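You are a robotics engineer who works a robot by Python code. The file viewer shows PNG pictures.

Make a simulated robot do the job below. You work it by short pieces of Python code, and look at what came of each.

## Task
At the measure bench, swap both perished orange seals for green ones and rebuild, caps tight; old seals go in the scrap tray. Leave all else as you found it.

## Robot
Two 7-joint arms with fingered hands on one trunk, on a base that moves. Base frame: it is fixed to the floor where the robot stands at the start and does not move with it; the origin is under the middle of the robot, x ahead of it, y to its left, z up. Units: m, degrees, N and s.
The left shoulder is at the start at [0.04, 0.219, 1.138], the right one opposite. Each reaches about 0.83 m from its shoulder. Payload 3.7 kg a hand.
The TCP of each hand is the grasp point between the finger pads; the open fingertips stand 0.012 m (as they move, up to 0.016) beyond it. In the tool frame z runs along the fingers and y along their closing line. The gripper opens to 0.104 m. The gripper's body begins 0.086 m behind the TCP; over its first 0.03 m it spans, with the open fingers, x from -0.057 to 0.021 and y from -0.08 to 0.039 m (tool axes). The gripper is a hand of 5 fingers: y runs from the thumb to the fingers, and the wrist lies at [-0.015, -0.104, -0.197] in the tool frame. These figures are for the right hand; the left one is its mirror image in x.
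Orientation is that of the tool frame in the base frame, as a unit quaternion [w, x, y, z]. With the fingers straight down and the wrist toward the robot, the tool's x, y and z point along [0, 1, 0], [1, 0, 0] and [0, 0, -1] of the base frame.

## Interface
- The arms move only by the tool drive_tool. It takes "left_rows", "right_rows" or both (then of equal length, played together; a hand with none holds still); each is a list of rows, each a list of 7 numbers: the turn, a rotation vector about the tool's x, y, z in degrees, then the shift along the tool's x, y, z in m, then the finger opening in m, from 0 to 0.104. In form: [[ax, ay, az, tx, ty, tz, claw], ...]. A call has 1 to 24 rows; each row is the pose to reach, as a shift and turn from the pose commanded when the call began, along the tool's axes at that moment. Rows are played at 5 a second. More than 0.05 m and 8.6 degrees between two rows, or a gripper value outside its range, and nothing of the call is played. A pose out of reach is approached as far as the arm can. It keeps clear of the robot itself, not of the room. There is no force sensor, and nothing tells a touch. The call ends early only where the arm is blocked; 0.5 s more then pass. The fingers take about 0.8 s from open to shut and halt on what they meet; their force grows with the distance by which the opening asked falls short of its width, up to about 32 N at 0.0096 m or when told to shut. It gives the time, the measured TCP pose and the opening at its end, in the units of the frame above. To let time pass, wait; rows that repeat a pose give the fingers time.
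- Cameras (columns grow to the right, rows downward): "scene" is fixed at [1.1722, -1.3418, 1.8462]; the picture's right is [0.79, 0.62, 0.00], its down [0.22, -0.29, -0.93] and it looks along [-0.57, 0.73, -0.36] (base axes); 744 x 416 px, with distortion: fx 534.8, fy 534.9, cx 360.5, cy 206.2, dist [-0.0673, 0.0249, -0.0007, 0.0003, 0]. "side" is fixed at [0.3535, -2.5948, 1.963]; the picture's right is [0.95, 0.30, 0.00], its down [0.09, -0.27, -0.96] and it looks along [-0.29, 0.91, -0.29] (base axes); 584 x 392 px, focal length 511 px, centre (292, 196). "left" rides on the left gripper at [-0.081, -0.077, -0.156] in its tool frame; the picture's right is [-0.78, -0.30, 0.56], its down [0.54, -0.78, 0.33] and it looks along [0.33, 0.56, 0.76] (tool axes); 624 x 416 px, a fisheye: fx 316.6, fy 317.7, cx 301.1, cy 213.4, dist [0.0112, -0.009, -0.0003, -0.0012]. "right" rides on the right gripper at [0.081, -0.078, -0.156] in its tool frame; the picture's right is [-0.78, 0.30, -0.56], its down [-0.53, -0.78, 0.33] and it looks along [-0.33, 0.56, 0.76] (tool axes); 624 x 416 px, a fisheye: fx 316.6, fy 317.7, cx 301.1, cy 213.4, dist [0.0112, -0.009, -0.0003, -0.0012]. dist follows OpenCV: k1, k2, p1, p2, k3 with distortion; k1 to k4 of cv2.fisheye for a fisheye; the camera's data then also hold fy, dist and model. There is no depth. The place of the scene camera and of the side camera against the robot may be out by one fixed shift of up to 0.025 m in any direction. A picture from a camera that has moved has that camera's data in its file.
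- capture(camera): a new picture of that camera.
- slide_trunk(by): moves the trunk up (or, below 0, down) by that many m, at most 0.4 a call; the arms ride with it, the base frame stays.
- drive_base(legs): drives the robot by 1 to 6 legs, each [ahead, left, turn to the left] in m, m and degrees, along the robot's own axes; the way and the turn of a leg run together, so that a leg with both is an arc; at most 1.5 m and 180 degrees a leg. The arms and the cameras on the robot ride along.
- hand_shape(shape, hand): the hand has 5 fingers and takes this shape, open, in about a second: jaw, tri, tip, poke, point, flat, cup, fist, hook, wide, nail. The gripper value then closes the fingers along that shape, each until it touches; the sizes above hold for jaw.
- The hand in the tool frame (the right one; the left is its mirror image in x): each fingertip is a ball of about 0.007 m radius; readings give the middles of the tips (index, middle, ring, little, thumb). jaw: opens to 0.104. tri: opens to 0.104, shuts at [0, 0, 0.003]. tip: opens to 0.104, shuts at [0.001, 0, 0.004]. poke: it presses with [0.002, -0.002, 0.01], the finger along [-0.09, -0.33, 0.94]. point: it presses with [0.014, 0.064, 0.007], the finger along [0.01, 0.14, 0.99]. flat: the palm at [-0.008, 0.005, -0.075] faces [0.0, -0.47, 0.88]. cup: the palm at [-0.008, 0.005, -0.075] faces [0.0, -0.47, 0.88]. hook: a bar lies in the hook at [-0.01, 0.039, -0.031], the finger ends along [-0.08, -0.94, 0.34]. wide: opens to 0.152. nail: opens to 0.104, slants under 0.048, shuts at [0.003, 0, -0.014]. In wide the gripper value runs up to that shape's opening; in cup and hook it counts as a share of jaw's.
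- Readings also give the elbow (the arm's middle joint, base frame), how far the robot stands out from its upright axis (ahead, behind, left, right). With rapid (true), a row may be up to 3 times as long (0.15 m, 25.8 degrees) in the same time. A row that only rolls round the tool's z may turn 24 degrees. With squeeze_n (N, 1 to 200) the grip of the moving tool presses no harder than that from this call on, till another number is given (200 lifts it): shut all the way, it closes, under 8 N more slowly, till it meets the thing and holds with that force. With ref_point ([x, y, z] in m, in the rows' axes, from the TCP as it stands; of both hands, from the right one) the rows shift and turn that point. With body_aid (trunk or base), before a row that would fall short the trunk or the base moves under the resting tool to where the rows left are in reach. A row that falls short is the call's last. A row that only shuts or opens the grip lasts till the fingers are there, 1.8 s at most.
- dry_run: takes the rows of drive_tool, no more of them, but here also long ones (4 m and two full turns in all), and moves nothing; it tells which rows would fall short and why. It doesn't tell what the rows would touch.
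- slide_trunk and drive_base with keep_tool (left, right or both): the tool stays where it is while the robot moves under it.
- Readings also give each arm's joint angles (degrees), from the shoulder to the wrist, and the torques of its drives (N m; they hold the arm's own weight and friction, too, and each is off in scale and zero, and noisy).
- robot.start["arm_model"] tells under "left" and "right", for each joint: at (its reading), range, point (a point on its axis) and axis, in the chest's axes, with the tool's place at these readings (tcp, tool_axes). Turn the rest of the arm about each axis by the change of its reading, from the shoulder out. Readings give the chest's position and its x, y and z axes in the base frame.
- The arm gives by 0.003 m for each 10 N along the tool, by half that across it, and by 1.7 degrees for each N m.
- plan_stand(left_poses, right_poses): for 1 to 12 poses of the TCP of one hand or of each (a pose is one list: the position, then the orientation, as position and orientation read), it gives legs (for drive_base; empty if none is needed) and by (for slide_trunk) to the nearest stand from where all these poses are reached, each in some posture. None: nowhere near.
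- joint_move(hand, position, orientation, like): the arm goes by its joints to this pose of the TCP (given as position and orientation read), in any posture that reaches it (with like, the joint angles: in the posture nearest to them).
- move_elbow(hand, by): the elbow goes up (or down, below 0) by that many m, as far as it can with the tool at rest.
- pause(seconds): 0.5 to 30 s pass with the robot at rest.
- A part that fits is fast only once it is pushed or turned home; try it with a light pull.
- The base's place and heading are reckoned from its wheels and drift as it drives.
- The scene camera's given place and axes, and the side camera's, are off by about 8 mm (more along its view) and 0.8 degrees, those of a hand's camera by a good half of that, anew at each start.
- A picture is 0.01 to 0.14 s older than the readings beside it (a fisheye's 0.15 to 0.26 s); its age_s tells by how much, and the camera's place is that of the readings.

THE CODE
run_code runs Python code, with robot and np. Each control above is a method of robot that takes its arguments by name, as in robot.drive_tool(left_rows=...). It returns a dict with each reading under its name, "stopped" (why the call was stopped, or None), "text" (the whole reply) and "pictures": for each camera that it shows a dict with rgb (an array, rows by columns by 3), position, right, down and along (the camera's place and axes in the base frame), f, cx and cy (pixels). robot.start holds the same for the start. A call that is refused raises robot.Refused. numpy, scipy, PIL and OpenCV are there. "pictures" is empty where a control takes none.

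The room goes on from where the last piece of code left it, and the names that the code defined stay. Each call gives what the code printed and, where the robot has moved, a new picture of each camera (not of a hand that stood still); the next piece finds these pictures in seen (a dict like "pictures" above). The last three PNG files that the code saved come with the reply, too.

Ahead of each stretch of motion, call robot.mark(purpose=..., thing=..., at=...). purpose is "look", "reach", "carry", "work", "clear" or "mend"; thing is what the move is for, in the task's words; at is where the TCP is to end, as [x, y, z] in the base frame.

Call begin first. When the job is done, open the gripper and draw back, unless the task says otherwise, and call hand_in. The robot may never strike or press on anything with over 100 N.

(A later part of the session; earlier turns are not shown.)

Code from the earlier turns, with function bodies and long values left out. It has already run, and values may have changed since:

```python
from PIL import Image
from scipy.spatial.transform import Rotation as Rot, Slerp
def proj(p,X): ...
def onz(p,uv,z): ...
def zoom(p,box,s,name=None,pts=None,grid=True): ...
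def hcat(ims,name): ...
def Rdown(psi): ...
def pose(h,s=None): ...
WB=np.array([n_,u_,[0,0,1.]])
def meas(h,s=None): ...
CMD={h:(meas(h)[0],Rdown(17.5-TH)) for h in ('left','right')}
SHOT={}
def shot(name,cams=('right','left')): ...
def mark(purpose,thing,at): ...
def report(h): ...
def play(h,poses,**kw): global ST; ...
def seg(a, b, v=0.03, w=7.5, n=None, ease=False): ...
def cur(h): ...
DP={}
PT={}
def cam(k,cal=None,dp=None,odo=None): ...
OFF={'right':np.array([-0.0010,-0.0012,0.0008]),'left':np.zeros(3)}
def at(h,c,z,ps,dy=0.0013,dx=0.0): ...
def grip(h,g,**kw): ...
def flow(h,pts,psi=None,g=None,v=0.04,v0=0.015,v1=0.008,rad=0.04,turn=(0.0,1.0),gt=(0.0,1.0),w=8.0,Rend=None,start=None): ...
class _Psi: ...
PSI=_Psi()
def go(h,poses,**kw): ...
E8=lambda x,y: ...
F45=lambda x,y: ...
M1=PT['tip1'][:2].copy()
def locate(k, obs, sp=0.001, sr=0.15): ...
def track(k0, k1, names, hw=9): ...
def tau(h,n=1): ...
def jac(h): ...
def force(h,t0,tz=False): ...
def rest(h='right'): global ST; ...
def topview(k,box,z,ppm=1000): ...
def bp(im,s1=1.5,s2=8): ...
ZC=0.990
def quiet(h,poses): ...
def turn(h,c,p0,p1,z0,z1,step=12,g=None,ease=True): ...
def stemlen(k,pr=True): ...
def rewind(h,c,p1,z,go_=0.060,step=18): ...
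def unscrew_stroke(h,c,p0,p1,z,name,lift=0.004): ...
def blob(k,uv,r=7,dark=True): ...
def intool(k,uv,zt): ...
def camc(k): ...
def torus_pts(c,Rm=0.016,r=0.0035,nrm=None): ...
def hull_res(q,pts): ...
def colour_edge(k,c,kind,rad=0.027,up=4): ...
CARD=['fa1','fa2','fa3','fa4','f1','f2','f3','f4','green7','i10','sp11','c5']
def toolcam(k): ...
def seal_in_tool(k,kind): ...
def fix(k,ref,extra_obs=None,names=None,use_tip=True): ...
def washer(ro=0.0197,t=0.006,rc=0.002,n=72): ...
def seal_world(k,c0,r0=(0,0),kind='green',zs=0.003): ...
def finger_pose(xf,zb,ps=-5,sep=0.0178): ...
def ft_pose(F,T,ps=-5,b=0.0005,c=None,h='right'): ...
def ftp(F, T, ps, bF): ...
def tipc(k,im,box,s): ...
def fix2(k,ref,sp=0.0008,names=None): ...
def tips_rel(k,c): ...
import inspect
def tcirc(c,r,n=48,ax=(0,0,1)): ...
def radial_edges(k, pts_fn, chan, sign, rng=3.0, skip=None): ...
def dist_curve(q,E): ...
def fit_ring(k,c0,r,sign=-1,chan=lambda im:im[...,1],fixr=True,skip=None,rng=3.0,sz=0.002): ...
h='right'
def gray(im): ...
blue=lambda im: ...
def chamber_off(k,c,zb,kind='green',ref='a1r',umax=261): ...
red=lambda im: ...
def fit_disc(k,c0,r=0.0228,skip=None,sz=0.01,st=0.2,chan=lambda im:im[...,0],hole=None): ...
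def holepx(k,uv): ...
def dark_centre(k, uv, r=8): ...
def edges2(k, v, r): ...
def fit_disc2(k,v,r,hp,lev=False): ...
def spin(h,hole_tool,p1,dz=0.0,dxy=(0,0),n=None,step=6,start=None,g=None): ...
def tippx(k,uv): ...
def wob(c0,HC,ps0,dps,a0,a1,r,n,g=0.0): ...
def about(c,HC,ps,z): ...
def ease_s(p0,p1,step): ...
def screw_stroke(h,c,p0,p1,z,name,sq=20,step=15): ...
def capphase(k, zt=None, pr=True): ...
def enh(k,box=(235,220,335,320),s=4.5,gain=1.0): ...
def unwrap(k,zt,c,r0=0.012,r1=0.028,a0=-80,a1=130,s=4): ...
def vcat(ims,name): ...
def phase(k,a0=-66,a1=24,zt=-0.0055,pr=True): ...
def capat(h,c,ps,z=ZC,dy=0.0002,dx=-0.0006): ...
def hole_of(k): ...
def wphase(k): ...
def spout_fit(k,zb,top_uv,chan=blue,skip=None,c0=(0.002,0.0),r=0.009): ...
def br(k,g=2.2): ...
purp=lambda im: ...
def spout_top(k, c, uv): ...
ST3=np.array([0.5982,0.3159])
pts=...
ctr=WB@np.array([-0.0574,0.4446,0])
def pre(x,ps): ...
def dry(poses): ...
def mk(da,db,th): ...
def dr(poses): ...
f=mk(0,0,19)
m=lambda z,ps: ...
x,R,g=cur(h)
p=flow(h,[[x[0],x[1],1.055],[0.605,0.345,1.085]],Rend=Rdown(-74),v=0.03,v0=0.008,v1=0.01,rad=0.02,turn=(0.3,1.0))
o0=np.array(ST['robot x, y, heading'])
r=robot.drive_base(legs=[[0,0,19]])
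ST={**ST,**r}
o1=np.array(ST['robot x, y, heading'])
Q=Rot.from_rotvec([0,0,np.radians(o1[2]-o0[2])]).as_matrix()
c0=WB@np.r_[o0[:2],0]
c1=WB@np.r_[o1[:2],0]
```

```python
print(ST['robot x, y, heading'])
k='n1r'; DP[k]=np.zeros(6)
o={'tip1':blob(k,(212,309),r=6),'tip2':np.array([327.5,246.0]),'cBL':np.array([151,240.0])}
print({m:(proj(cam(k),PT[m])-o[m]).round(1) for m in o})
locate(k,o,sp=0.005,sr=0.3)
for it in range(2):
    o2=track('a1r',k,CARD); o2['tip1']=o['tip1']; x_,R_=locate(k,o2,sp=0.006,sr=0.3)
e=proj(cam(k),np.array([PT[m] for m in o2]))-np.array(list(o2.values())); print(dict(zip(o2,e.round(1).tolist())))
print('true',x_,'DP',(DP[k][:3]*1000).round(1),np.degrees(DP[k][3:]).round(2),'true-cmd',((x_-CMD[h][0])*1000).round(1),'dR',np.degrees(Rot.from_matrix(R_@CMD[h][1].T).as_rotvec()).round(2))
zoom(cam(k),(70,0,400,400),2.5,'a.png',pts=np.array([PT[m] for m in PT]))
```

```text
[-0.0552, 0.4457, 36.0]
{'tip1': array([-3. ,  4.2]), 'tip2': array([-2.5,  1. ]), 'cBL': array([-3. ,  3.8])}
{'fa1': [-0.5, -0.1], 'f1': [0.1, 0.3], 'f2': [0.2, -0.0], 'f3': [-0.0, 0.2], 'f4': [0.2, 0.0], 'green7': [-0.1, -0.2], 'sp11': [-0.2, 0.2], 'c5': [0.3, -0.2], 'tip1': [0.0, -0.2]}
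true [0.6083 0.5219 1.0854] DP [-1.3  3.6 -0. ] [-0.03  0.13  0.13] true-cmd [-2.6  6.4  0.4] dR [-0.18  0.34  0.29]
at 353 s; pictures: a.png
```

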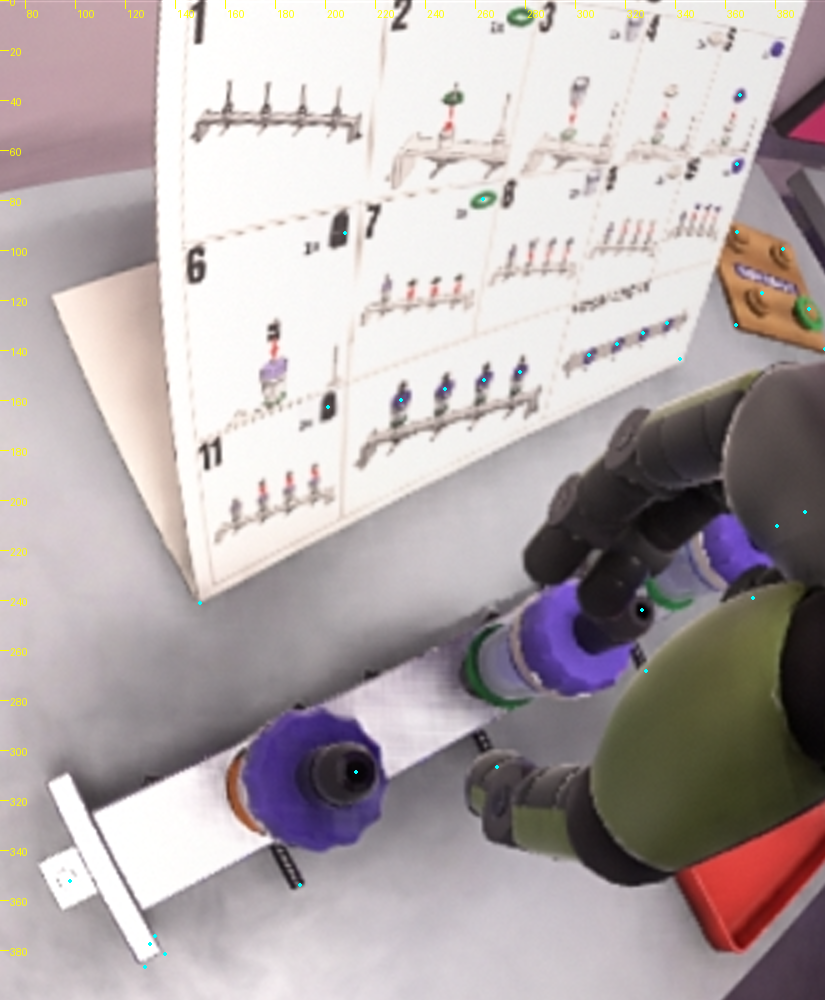

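```python
FRt=np.array([-0.0013,0.0036,0.0]); FRq=Rot.from_rotvec([0,0,np.radians(0.1)]).as_matrix(); FRc=np.array([0.61,0.52,0])
def meas(h,s=None):
    x,R=pose(h,s); return FRc+FRq@(WB@x-FRc)+FRt,FRq@WB@R
x,R=CMD[h]; CMD[h]=(x+[-0.0026,0.0068,0],Rot.from_rotvec([0,0,np.radians(0.4)]).as_matrix()@R)
SHOT['n1r']['meas']=meas(h); SHOT['n1r']['cmd']=(CMD[h][0].copy(),CMD[h][1].copy()); DP['n1r']=np.zeros(6); locate('n1r',o2,sp=0.002,sr=0.2); report(h)
OFF[h]=np.array([0.0,-0.0008,0.0006])
P1=-55
tgt=at(h,M1,1.0165,P1,dy=0.0006,dx=-0.0002)
mark('reach','black spout',tgt)
p=flow(h,[[tgt[0],tgt[1],1.06],tgt],Rend=Rdown(P1),v=0.03,v0=0.008,v1=0.004,rad=0.02)
if go(h,p):
    rest(); shot('n2',['right']); x_,R_=fix2('n2r','n1r')
    q=blob('n2r',(304,260),r=7); print(q,intool('n2r',q,x_[2]-1.0278),onz(cam('n2r'),q,1.0278))
    Image.fromarray(SHOT['n2r']['rgb']).resize((1248,832),Image.BICUBIC).save('a.png')
```

```text
right t 353.3 stopped None meas [0.6083 0.5219 1.0854] psi -55.3 d(mm) [ 0.  -0.3  0.4] dR [-0.15  0.21 -0.14] gap 0.0422
  q [123.8, 6.7, -113.9, 73.1, -80.7, 108.0, -52.2] tau [12.9, 2.49, 2.6, -2.29, -0.93, 0.49, 0.0] chest z 1.1325
right t 354.7 stopped None meas [0.6039 0.5585 1.0142] psi -55.3 d(mm) [-1.3  0.3 -1.7] dR [-0.26  0.19 -0.34] gap 0.0422
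  q [116.1, 0.7, -115.5, 70.0, -82.9, 103.8, -47.0] tau [13.82, 2.52, 2.7, -1.94, -0.92, 0.53, 0.07] chest z 1.1325
right t 355.2 stopped None meas [0.6036 0.5585 1.0147] psi -55.3 d(mm) [-1.5  0.3 -1.2] dR [-0.15  0.21 -0.34] gap 0.0422
  q [116.1, 0.7, -115.4, 70.1, -82.9, 103.8, -47.0] tau [13.73, 3.13, 2.72, -2.15, -0.84, 0.58, 0.01] chest z 1.1325
n2r 11 true [0.6048 0.559  1.0152] true-cmd [-0.3  0.8 -0.7]
[305.9433 261.0396] [-0.0013  0.0022 -0.0126] [0.605  0.5565 1.0278]
at 355 s; pictures: scene, right, side, a.png
```

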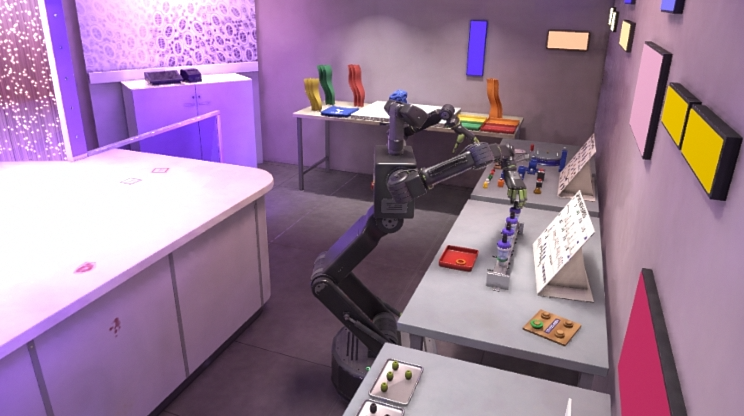

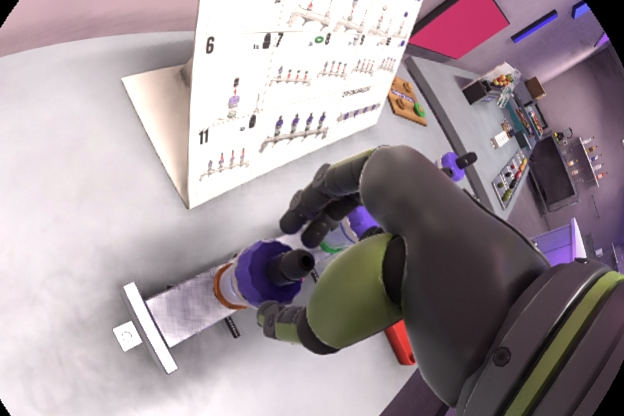

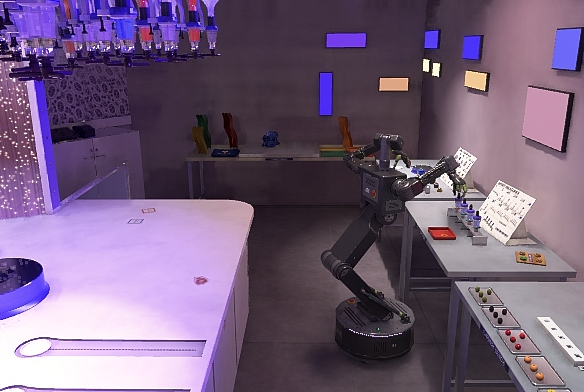

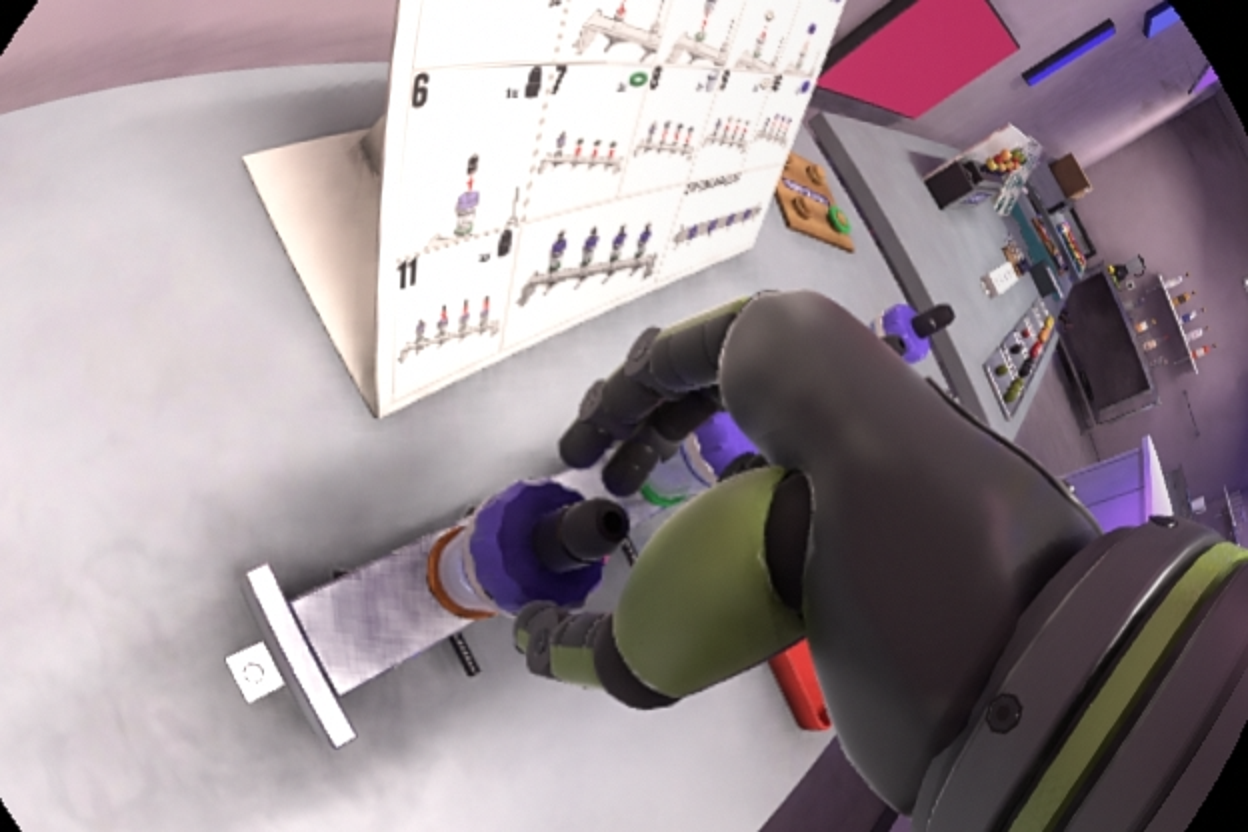

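```python
x,R,g=cur(h); t=x+R[:,0]*(-0.001)+R[:,1]*0.0006
play(h,[(t,R,0.034),(t,R,0.0)],squeeze_n=16); print(ST['right_fingertips'])
ST1=np.array([0.6050,0.5565])
shot('n3',['right']); fix2('n3r','n1r'); spout_top('n3r',ST1,(305,260)); t0=tau(h)
mark('work','black spout',t+[0,0,0.03])
play(h,seg((t,R,0.0),(t+[0,0,0.004],R,0.0),n=3)); rest()
shot('n4',['right']); fix2('n4r','n1r'); spout_top('n4r',ST1,(305,260)); print('force',force(h,t0))
hcat([zoom(br(k,1.8),(225,225,335,315),7) for k in ('n3r','n4r')],'a.png')
```

```text
right t 357.3 stopped None meas [0.6044 0.5552 1.0148] psi -55.3 d(mm) [-0.3 -2.  -1.1] dR [-0.15  0.21 -0.34] gap 0.0124
  q [116.1, 1.1, -115.5, 70.7, -82.9, 103.7, -46.7] tau [13.48, 2.15, 2.8, -1.98, -0.86, 0.55, 0.03] chest z 1.1325
[[0.0073, 0.0118, 0.0041], [-0.0088, 0.0132, 0.0044], [-0.0254, -0.0068, -0.0565], [-0.0361, -0.0082, -0.0632], [0.0009, -0.0126, 0.0026]]
n3r 11 true [0.6051 0.5565 1.0147] true-cmd [ 0.5 -0.7 -1.2]
n3r hole px [304.3 262.5] top z 1.0286 miss mm 0.3
right t 358.5 stopped None meas [0.6034 0.5557 1.0206] psi -55.3 d(mm) [-1.3 -1.5  0.7] dR [-0.13  0.1  -0.34] gap 0.0114
  q [116.6, 1.2, -115.3, 70.6, -82.7, 104.1, -47.0] tau [13.1, 2.15, 2.57, -2.28, -0.88, 0.54, -0.01] chest z 1.1325
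right t 359.0 stopped None meas [0.6033 0.5557 1.0201] psi -55.3 d(mm) [-1.4 -1.5  0.2] dR [-0.15  0.21 -0.34] gap 0.0114
  q [116.6, 1.2, -115.3, 70.6, -82.7, 104.1, -47.0] tau [13.29, 2.24, 2.75, -2.06, -0.9, 0.55, 0.02] chest z 1.1325
n4r 12 true [0.6043 0.5567 1.0198] true-cmd [-0.4 -0.5 -0.1]
n4r hole px [305.3 261.5] top z 1.0348 miss mm 0.2
force [-0.16  0.1   0.21]
at 359 s; pictures: scene, right, side, a.png
```

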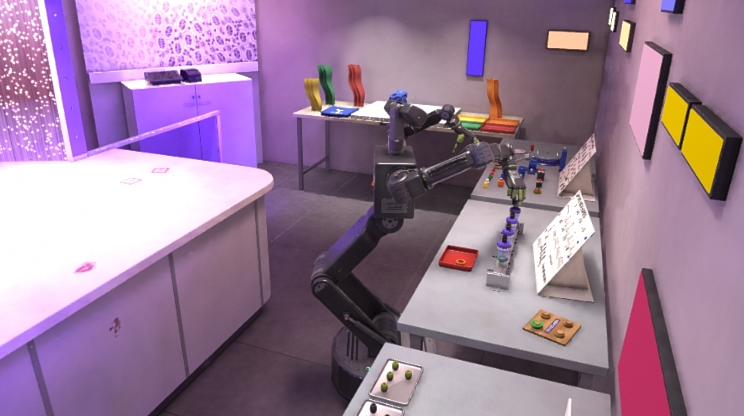

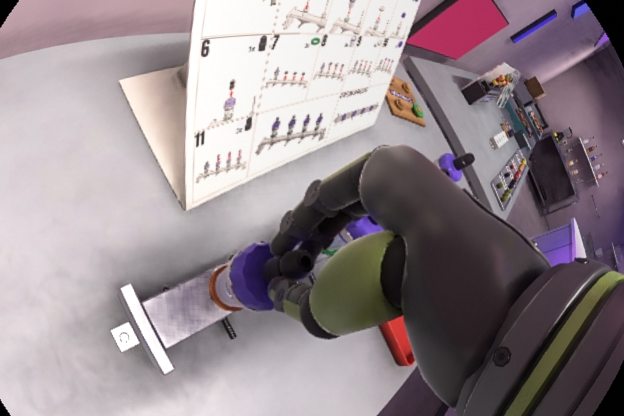

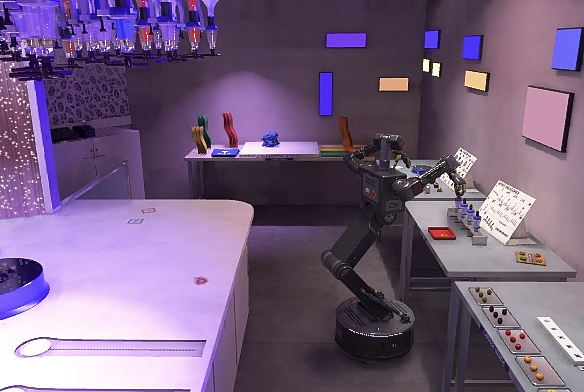

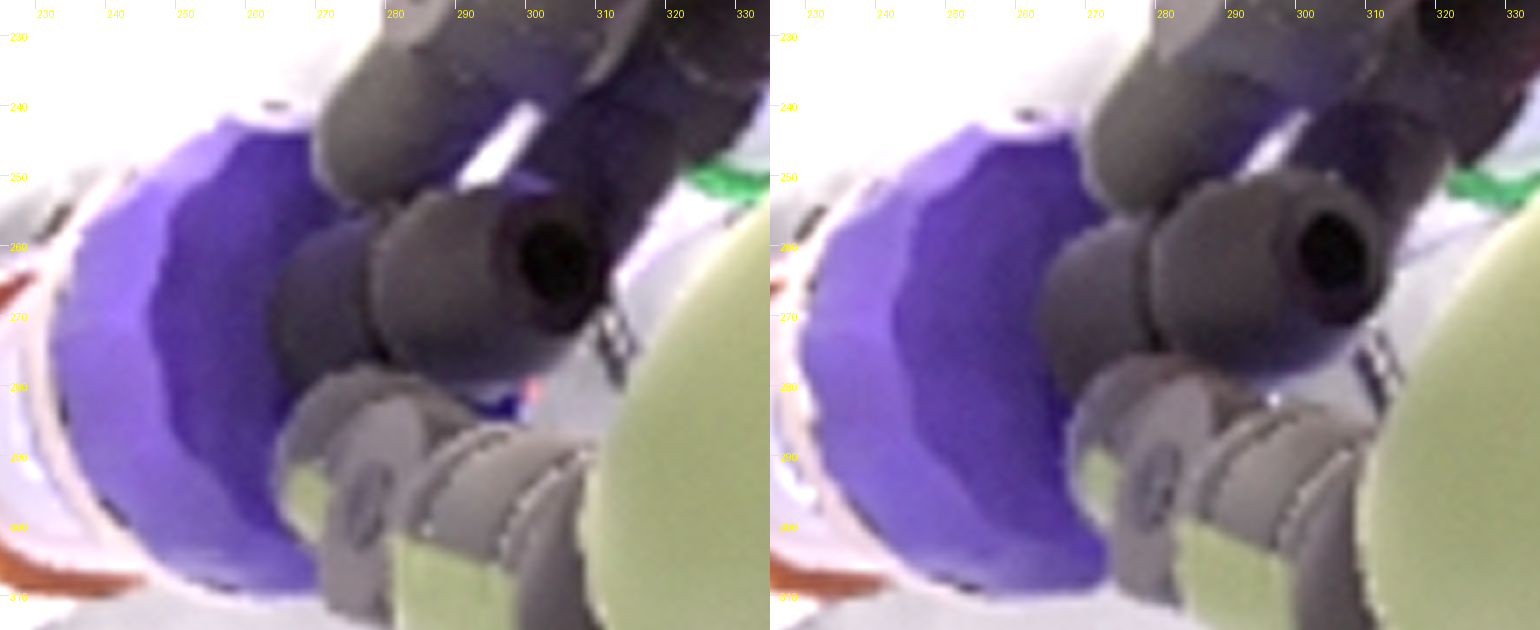

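```python
x,R,g=cur(h)
PK1={'spout':np.array([0.475,0.46]),'cap':np.array([0.475,0.54]),'chamber':np.array([0.475,0.62])}
OFF[h]=np.array([0.0003,-0.0010,0.0004])
tgt=at(h,PK1['spout'],0.8680,P1,dy=0.0005)
mark('carry','black spout',tgt)
p=flow(h,[[x[0],x[1],1.055],[0.50,0.49,1.02],[tgt[0],tgt[1],0.93],tgt],v=0.04,v0=0.006,v1=0.003,rad=0.025)
print([q[0].round(3).tolist() for q in p])
if go(h,p,squeeze_n=12):
    rest(); shot('n5',['right'])
    zoom(br('n5r',1.8),(225,225,335,315),7,'a.png')
```

```text
[[0.605, 0.557, 1.03], [0.6, 0.554, 1.047], [0.578, 0.54, 1.046], [0.551, 0.523, 1.037], [0.519, 0.502, 1.026], [0.495, 0.484, 1.002], [0.486, 0.474, 0.97], [0.478, 0.466, 0.942], [0.475, 0.462, 0.918], [0.474, 0.461, 0.898], [0.474, 0.461, 0.883], [0.474, 0.461, 0.873], [0.474, 0.461, 0.868]]
right t 362.1 stopped None meas [0.4729 0.4578 0.8683] psi -55.3 d(mm) [-1.5 -3.6  0.7] dR [-0.15  0.21 -0.34] gap 0.012
  q [108.8, 11.4, -122.3, 115.1, -89.3, 93.6, -8.3] tau [10.94, 1.17, 2.84, -0.73, -0.31, 0.81, 0.07] chest z 1.1315
right t 362.6 stopped None meas [0.4729 0.4578 0.8684] psi -55.3 d(mm) [-1.5 -3.6  0.8] dR [-0.15  0.21 -0.34] gap 0.012
  q [108.9, 11.4, -122.4, 115.1, -89.3, 93.6, -8.3] tau [11.51, 1.59, 2.91, -0.54, -0.25, 0.78, 0.02] chest z 1.1314
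at 363 s; pictures: scene, right, side, a.png
```

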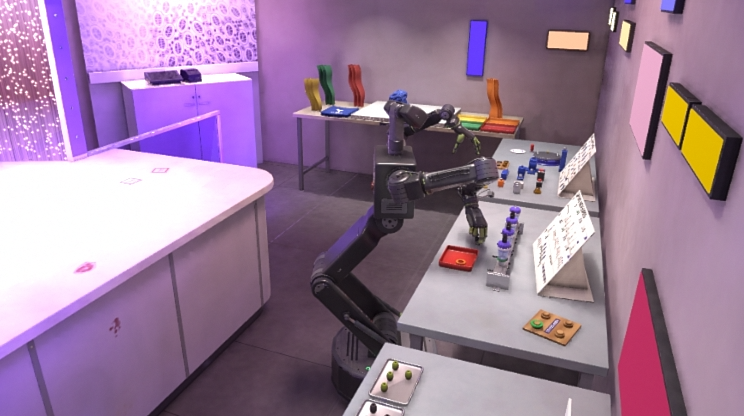

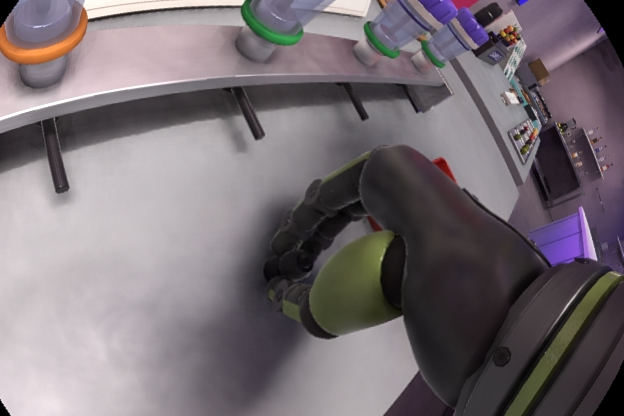

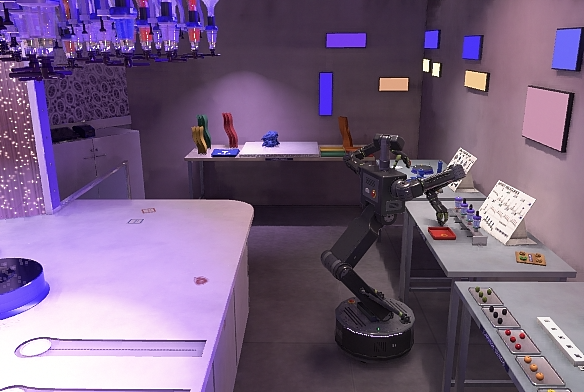

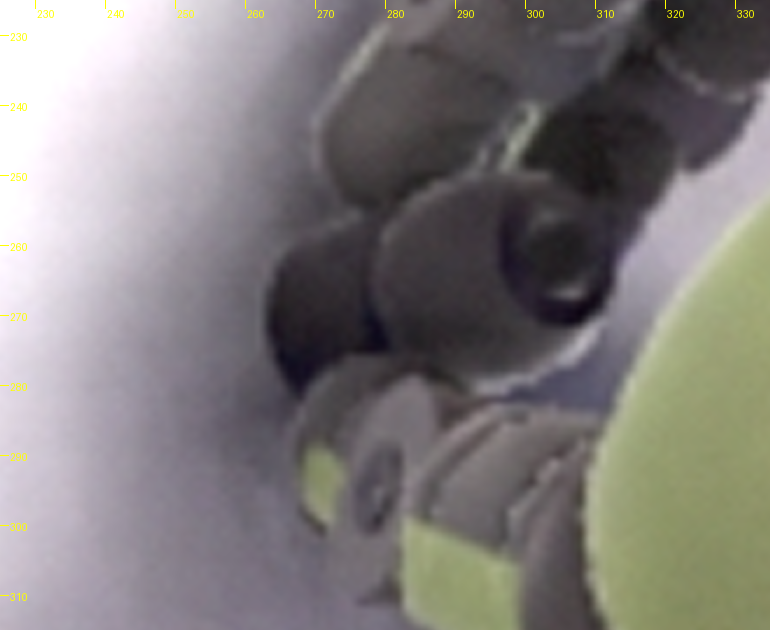

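```python
x,R,g=cur(h); t=x+[0,0,-0.002]
play(h,[(t,R,0.0)]); 
mark('clear','black spout',t+[0,0,0.06])
grip(h,0.040); shot('n6',['right'])
zoom(br('n6r',1.8),(225,225,335,315),7,'a.png')
x,R,g=cur(h)
OFF[h]=np.array([-0.0004,-0.0008,0.0])
M1c=np.array([0.6050,0.5566])
PL,PH=-105,67
tgt=capat(h,M1c,PL,0.9900)
p=flow(h,[[x[0],x[1],0.94],[0.51,0.53,1.04],[tgt[0],tgt[1],1.05],tgt],psi=PL,g=0.062,v=0.045,v0=0.008,v1=0.005,rad=0.04,turn=(0.2,0.8),gt=(0.3,0.6))
print([q[0].round(3).tolist() for q in p]); print(quiet(h,p+turn(h,M1c,PL,PH,0.99,0.99,step=20)))
```

```text
right t 363.3 stopped None meas [0.4739 0.4593 0.8665] psi -55.3 d(mm) [-0.5 -2.2  0.9] dR [-0.26  0.19 -0.34] gap 0.0119
  q [108.6, 11.2, -122.4, 114.7, -89.4, 93.5, -8.3] tau [10.74, 0.64, 2.76, -0.47, -0.17, 0.56, 0.01] chest z 1.1314
right t 364.8 stopped None meas [0.4728 0.4575 0.8652] psi -55.3 d(mm) [-1.6 -3.9 -0.4] dR [-0.15  0.21 -0.34] gap 0.0398
  q [108.6, 11.1, -122.5, 114.7, -89.5, 93.4, -8.3] tau [11.34, 1.23, 2.86, -0.54, -0.24, 0.78, 0.04] chest z 1.1314
  tips [[0.0085, 0.0266, 0.0035], [-0.0092, 0.0278, 0.0045], [0.0003, -0.0279, 0.0031]]
[[0.474, 0.461, 0.877], [0.474, 0.461, 0.896], [0.475, 0.463, 0.922], [0.48, 0.473, 0.953], [0.489, 0.489, 0.98], [0.496, 0.503, 1.0], [0.504, 0.516, 1.019], [0.519, 0.529, 1.035], [0.543, 0.539, 1.043], [0.571, 0.548, 1.046], [0.594, 0.554, 1.041], [0.605, 0.557, 1.024], [0.606, 0.557, 1.008], [0.606, 0.557, 0.997], [0.606, 0.557, 0.99]]
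right hand would fall short: row 11 (row 11: joint 3, 6 at its end (1 is at the shoulder); short by 0.01 m and 1.0 degrees; anothe
at 365 s; pictures: scene, right, side, a.png
```

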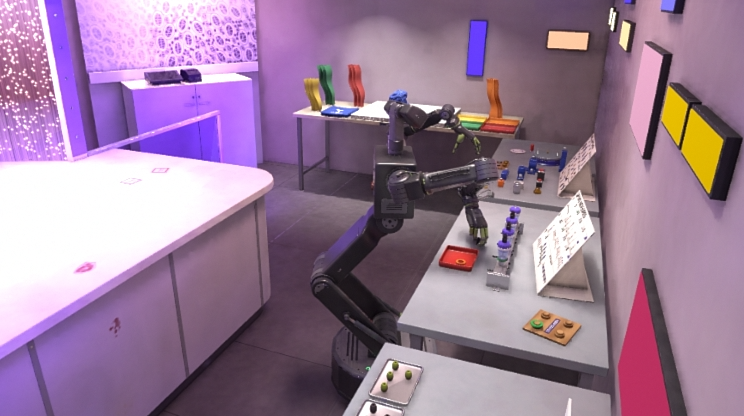

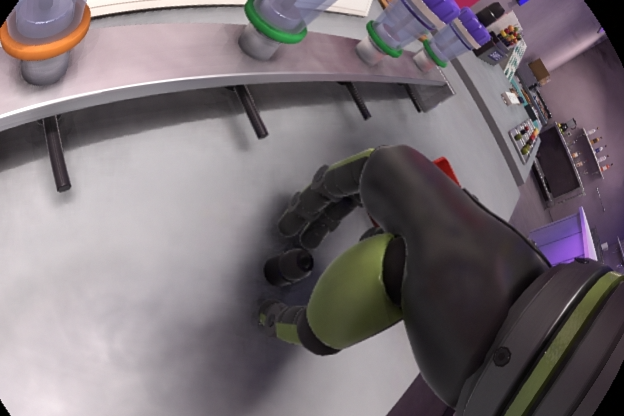

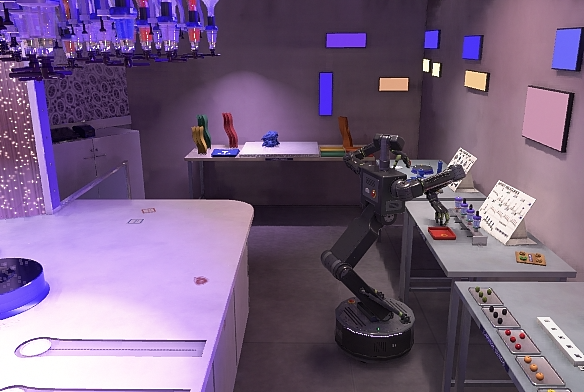

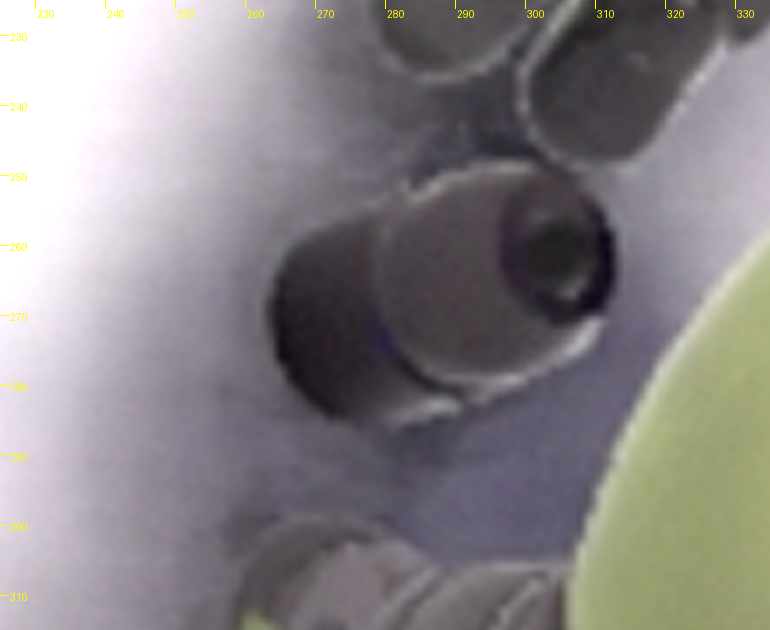

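```python
for PL in (-105,-100,-95):
    tgt=capat(h,M1c,PL,0.9900)
    p=flow(h,[[x[0],x[1],0.94],[0.51,0.53,1.03],[tgt[0],tgt[1],1.04],tgt],psi=PL,g=0.062,v=0.045,v0=0.008,v1=0.005,rad=0.03,turn=(0.3,1.0),gt=(0.3,0.6))
    print(PL,quiet(h,p),[ (PH,quiet(h,p[::3]+[p[-1]]+turn(h,M1c,PL,PH,0.99,0.99,step=25))) for PH in (62,67)])
```

```text
-105 True [(62, True), (67, True)]
-100 True [(62, True), (67, True)]
-95 True [(62, True), (67, True)]
at 365 s; pictures: scene, side
```

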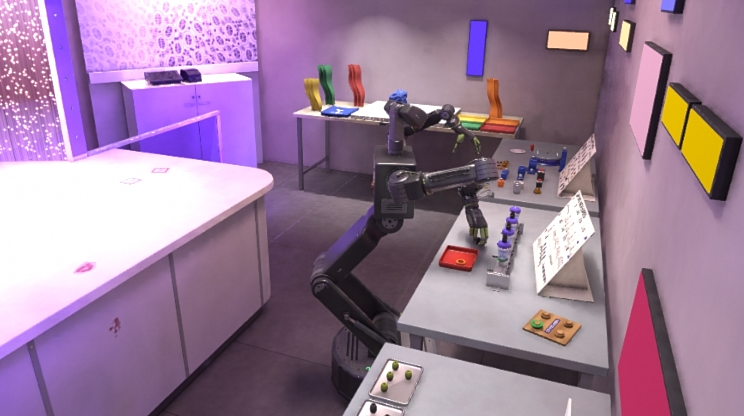

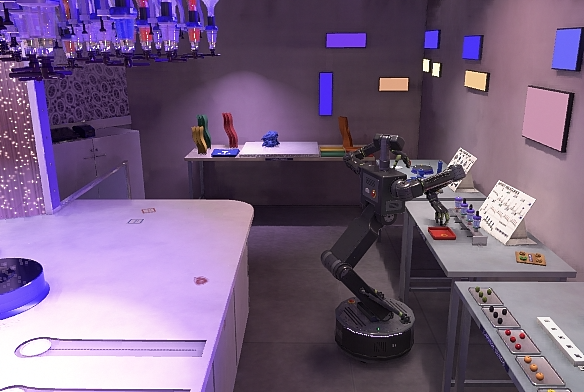

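```python
PL,PH=-105,67
tgt=capat(h,M1c,PL,0.9900)
mark('reach','purple cap',tgt)
p=flow(h,[[x[0],x[1],0.94],[0.51,0.53,1.03],[tgt[0],tgt[1],1.04],tgt],psi=PL,g=0.062,v=0.045,v0=0.008,v1=0.005,rad=0.03,turn=(0.3,1.0),gt=(0.3,0.6))
if go(h,p):
    rest(); shot('o1',['right']); x_,R_=fix2('o1r','n2r')
    print(intool('o1r',hole_of('o1r'),x_[2]-0.996),R_.T@(np.r_[M1c,0.996]-x_)); wphase('o1r')
    Image.fromarray(SHOT['o1r']['rgb']).resize((1248,832),Image.BICUBIC).save('a.png')
```

```text
right t 368.1 stopped None meas [0.6053 0.5552 0.9902] psi -105.2 d(mm) [-0.7 -2.2  0.2] dR [-0.38  0.35 -0.18] gap 0.0593
  q [109.5, -16.5, -144.3, 31.5, -43.9, 115.1, -25.9] tau [14.78, 3.45, 0.86, -2.9, -0.41, 0.68, 0.08] chest z 1.1314
right t 368.6 stopped None meas [0.6054 0.555  0.9905] psi -105.2 d(mm) [-0.7 -2.4  0.5] dR [-0.38  0.35 -0.18] gap 0.0593
  q [109.6, -16.5, -144.3, 31.5, -43.9, 115.1, -25.9] tau [14.35, 2.9, 0.6, -3.15, -0.54, 0.72, 0.02] chest z 1.1314
o1r 1 true [0.6065 0.5564 0.9898] true-cmd [ 0.4 -1.1 -0.2]
[-0.0011  0.0007 -0.0062] [-0.0015  0.0002 -0.0062]
o1r psi -105.2 phase 13.2 world 28.4
at 369 s; pictures: scene, right, side, a.png
```

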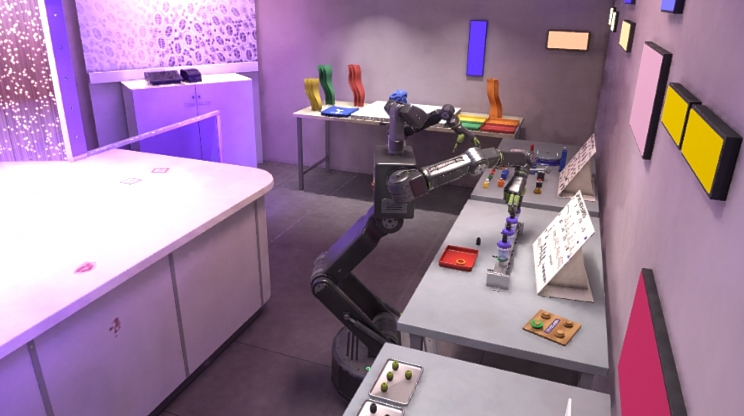

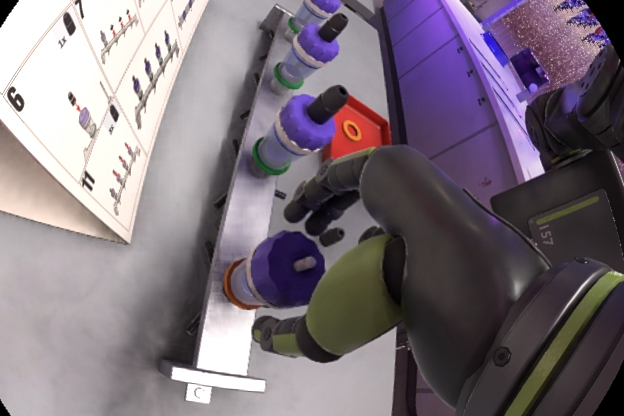

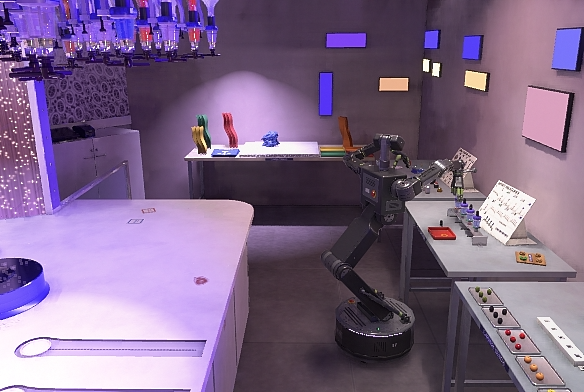

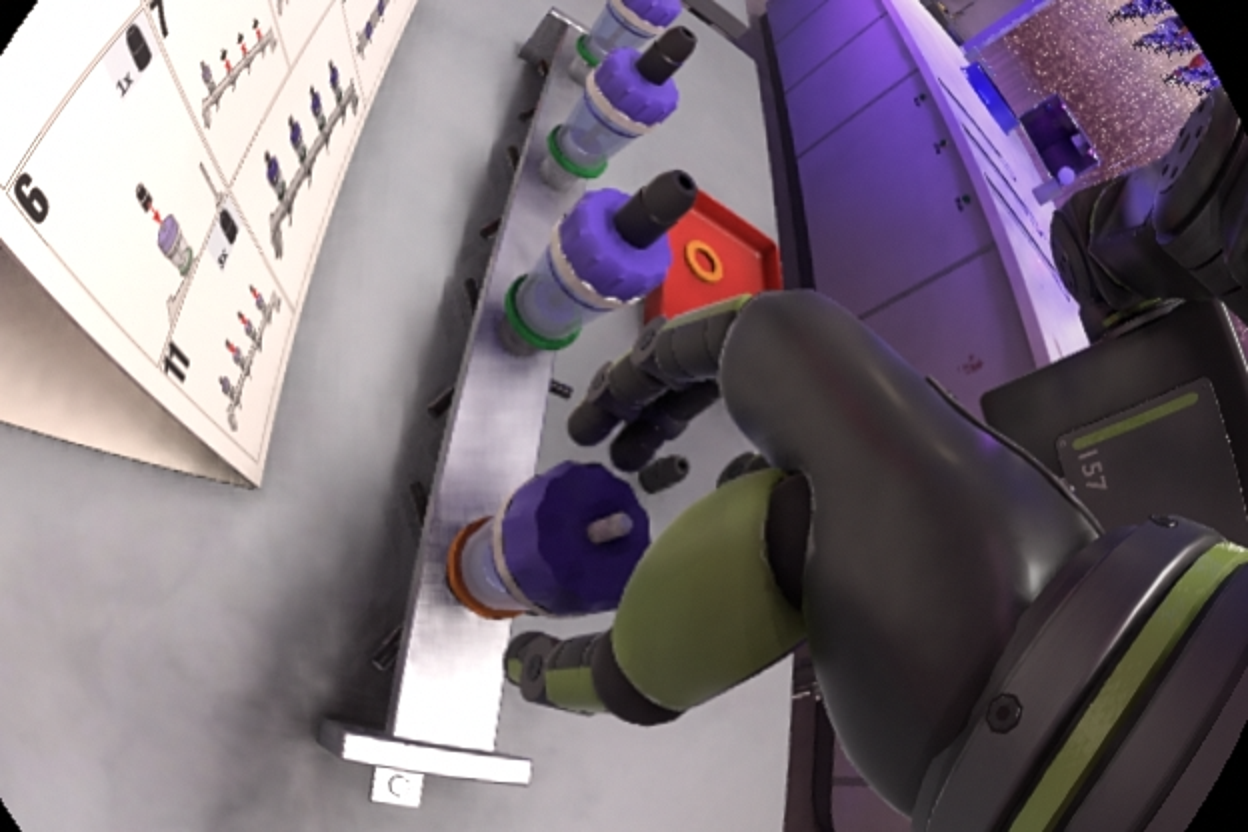

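```python
OFF[h]=np.array([0.0,-0.0009,0.0])
mark('work','purple cap',np.r_[M1c,0.993])
grip(h,0.0,squeeze_n=28); shot('o2',[h]); wphase('o2r')
z=0.9900
play(h,turn(h,M1c,PL,PL+16,z,z,step=4,ease=False)); shot('o3',[h]); wphase('o3r'); print(SHOT['o3r']['tips'][[0,1,4]].tolist())
ok=go(h,turn(h,M1c,PL+16,PH,z,z+0.0005,step=14),squeeze_n=22); shot('o4',[h]); stemlen('o4r')
hcat([enh(k,s=4.5) for k in ['o2r','o3r','o4r']],'a.png')
```

```text
right t 370.3 stopped None meas [0.6058 0.5551 0.99  ] psi -105.1 d(mm) [-0.2 -2.3  0. ] dR [-0.38  0.35 -0.06] gap 0.0335
  q [109.5, -16.5, -144.3, 31.5, -44.0, 115.1, -25.9] tau [14.48, 2.63, 0.88, -2.6, -0.11, 0.77, 0.07] chest z 1.1314
  tips [[0.0097, 0.0236, 0.0031], [-0.0087, 0.0274, 0.0037], [0.0, -0.0258, 0.0035]]
o2r psi -105.1 phase 13.2 world 28.3
right t 371.5 stopped None meas [0.6051 0.5547 0.9903] psi -89.8 d(mm) [-0.5 -3.   0.3] dR [-0.19  0.26 -0.75] gap 0.0327
  q [114.1, -12.2, -136.3, 46.4, -54.7, 107.8, -31.5] tau [13.35, 3.24, 1.22, -2.4, -0.93, 0.22, -0.28] chest z 1.1329
o3r psi -89.8 phase -6.8 world 22.9
[[0.0095, 0.0254, 0.0041], [-0.0094, 0.0242, 0.0036], [0.0046, -0.0244, 0.0032]]
right t 374.6 stopped None meas [0.6012 0.5561 0.9916] psi 67.4 d(mm) [-3.2 -1.4  1.1] dR [-0.07  0.15  0.37] gap 0.0281
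  q [109.5, 34.6, -106.8, 95.0, -81.3, 46.7, -168.6] tau [12.65, 1.46, 4.36, -2.51, -1.34, -0.59, -0.2] chest z 1.1316
o4r stem px 22.5
at 375 s; pictures: scene, right, side, a.png
```

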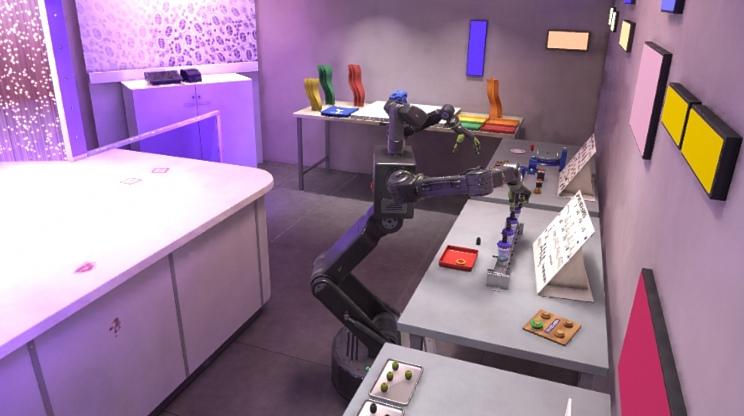

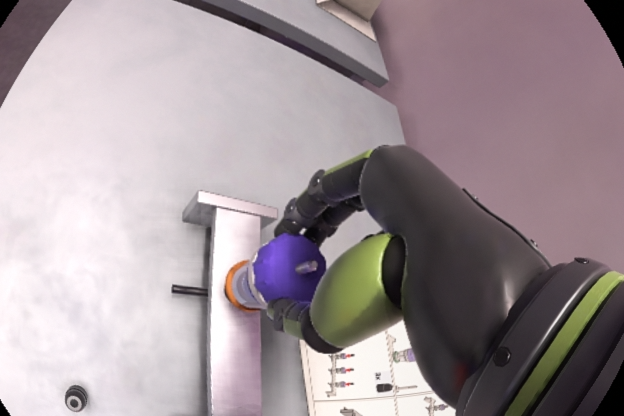

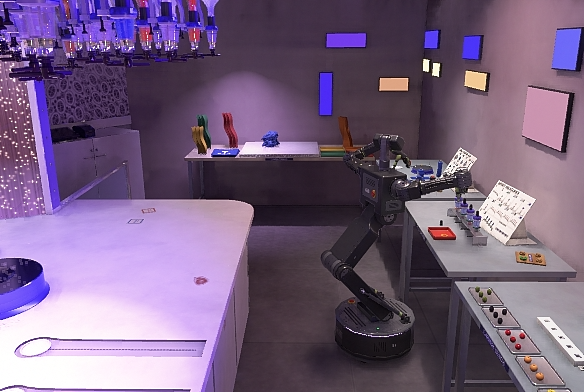

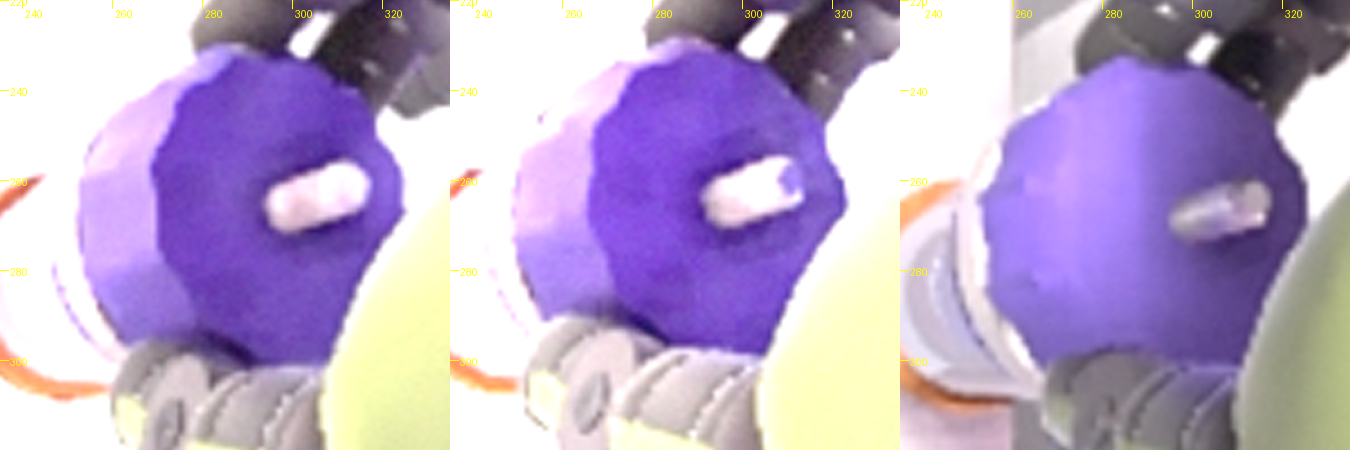

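```python
def capat(h,c,ps,z=ZC,dy=0.0002,dx=-0.0004):
    return at(h,c,z,ps,dy,dx)+np.array([0.0012,-0.0003,0])*np.clip((ps-0)/67,0,1)
def ustroke(h,c,p0,p1,z,name):
    if not go(h,rewind(h,c,p0,z)): return False
    grip(h,0.0,squeeze_n=16)
    ok=go(h,turn(h,c,p0,p1,z,z+0.0006,step=15)); shot(name,[h]); stemlen(name+'r'); return ok
for i in range(5):
    if not ustroke(h,M1c,PL,PH,0.9903+0.0005*i,'o%d'%(5+i)): break
hcat([enh('o%dr'%k,s=3.8) for k in range(5,10)],'a.png')
```

```text
right t 378.6 stopped None meas [0.6056 0.5558 0.9907] psi -105.2 d(mm) [ 0.2 -1.8  0.4] dR [-0.01  0.36 -0.18] gap 0.0594
  q [109.2, -15.4, -140.4, 32.3, -47.2, 115.6, -24.7] tau [14.24, 3.36, 1.02, -2.92, -0.64, 0.65, -0.01] chest z 1.132
right t 381.1 stopped None meas [0.6056 0.5557 0.9908] psi -105.2 d(mm) [ 0.1 -1.9  0.5] dR [-0.12  0.39 -0.18] gap 0.0361
  q [109.2, -15.4, -140.3, 32.4, -47.3, 115.6, -24.7] tau [14.38, 1.02, 1.39, -2.89, 0.37, 0.71, -0.05] chest z 1.132
  tips [[0.0084, 0.0255, 0.0035], [-0.0091, 0.0261, 0.0042], [-0.0001, -0.0269, 0.0029]]
right t 384.2 stopped None meas [0.6021 0.5544 0.9915] psi 66.8 d(mm) [-3.6 -2.8  0.6] dR [-0.21  0.08 -0.2 ] gap 0.0357
  q [108.5, 34.6, -105.8, 95.2, -83.0, 47.5, -167.4] tau [12.9, 0.96, 4.67, -2.24, -1.09, -0.85, -0.13] chest z 1.1355
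o5r stem px 22.0
right t 388.5 stopped None meas [0.6042 0.5552 0.9929] psi -104.9 d(mm) [-1.2 -2.4  2.1] dR [-0.3   0.21  0.05] gap 0.0607
  q [109.8, -15.5, -141.1, 33.4, -46.5, 115.0, -24.4] tau [14.33, 2.67, 0.66, -2.87, -0.41, 0.71, -0.02] chest z 1.1333
right t 390.2 stopped None meas [0.6039 0.555  0.9909] psi -104.7 d(mm) [-1.6 -2.6  0.1] dR [-0.38  0.35  0.28] gap 0.0376
  q [109.7, -15.5, -141.0, 33.5, -46.5, 115.0, -24.5] tau [15.01, 3.39, 0.89, -3.1, -0.55, 0.67, 0.0] chest z 1.1333
  tips [[0.0086, 0.0245, 0.0038], [-0.0098, 0.0253, 0.0044], [-0.0002, -0.0277, 0.0032]]
right t 393.5 stopped None meas [0.6055 0.5552 0.9922] psi 66.8 d(mm) [-0.2 -2.   0.8] dR [-0.04 -0.11 -0.2 ] gap 0.0358
  q [109.8, 34.7, -106.9, 95.0, -81.4, 46.9, -168.3] tau [11.51, -1.16, 4.59, -0.06, 0.54, -0.52, 0.05] chest z 1.131
o6r stem px 20.8
right t 397.7 stopped None meas [0.6034 0.555  0.9913] psi -105.1 d(mm) [-2.1 -2.6  0. ] dR [-0.05  0.25 -0.06] gap 0.0604
  q [109.9, -15.6, -141.8, 33.5, -45.7, 114.7, -24.4] tau [14.92, 2.38, 0.89, -2.91, -0.61, 0.81, 0.05] chest z 1.1337
right t 399.4 stopped None meas [0.6032 0.5561 0.991 ] psi -104.8 d(mm) [-2.2 -1.5 -0.3] dR [-0.22  0.06  0.16] gap 0.0379
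  q [109.8, -15.6, -141.6, 33.4, -45.8, 114.8, -24.4] tau [15.24, 3.37, 0.8, -3.5, -0.79, 0.33, 0.06] chest z 1.1336
  tips [[0.0093, 0.025, 0.0038], [-0.0094, 0.0255, 0.0039], [-0.0001, -0.0272, 0.0031]]
right t 402.7 stopped None meas [0.6059 0.5543 0.9917] psi 67.0 d(mm) [ 0.1 -2.8 -0.2] dR [-0.08 -0.21  0.03] gap 0.0366
  q [109.7, 34.7, -106.7, 94.9, -81.5, 47.1, -168.6] tau [12.88, -1.7, 5.55, -0.46, 0.9, -1.08, 0.17] chest z 1.131
o7r stem px 20.4
right t 406.8 stopped None meas [0.6036 0.5559 0.9902] psi -105.3 d(mm) [-1.8 -1.7 -1.6] dR [-0.55  0.16 -0.29] gap 0.0604
  q [109.3, -15.7, -141.2, 32.7, -46.4, 115.3, -24.3] tau [14.44, 3.39, 0.87, -2.73, -0.62, 0.66, -0.02] chest z 1.1346
right t 408.6 stopped None meas [0.6031 0.5531 0.9904] psi -105.1 d(mm) [-2.4 -4.5 -1.4] dR [-0.19  0.17 -0.06] gap 0.0361
  q [109.6, -15.4, -140.9, 33.5, -46.5, 114.9, -24.1] tau [15.11, 2.08, 0.86, -3.54, -0.68, 0.44, -0.02] chest z 1.1348
  tips [[0.0086, 0.0254, 0.0033], [-0.0085, 0.0251, 0.0038], [0.0004, -0.0269, 0.0034]]
right t 411.8 stopped None meas [0.6052 0.5559 0.9907] psi 66.9 d(mm) [-0.5 -1.3 -1.7] dR [-0.09 -0.58 -0.09] gap 0.0354
  q [109.0, 34.9, -106.0, 95.5, -83.3, 47.3, -167.6] tau [12.6, -1.46, 5.48, -0.33, 1.0, -0.91, 0.15] chest z 1.1326
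o8r stem px 11.8
right t 416.0 stopped None meas [0.604  0.5565 0.9929] psi -105.3 d(mm) [-1.4 -1.1  0.6] dR [-0.08  0.14 -0.29] gap 0.0597
  q [109.2, -15.6, -140.3, 32.3, -47.2, 115.5, -24.3] tau [14.13, 2.33, 0.78, -3.06, -0.63, 0.78, -0.02] chest z 1.1332
right t 417.9 stopped None meas [0.6038 0.5565 0.9924] psi -105.2 d(mm) [-1.6 -1.1  0.1] dR [-0.08  0.14 -0.18] gap 0.0379
  q [109.2, -15.6, -140.3, 32.5, -47.3, 115.5, -24.3] tau [14.75, 3.05, 1.02, -3.09, -0.35, 0.65, 0.01] chest z 1.1332
  tips [[0.0094, 0.0264, 0.0035], [-0.0075, 0.0262, 0.0044], [0.0008, -0.0248, 0.0028]]
right t 421.2 stopped None meas [0.6033 0.5547 0.9927] psi 66.8 d(mm) [-2.5 -2.4 -0.2] dR [-0.04 -0.11 -0.2 ] gap 0.0359
  q [110.5, 34.4, -107.8, 95.0, -81.0, 46.4, -168.2] tau [12.84, -0.8, 5.15, -1.51, -0.3, -1.4, 0.03] chest z 1.1323
o9r stem px 19.6
at 421 s; pictures: scene, right, side, a.png
```

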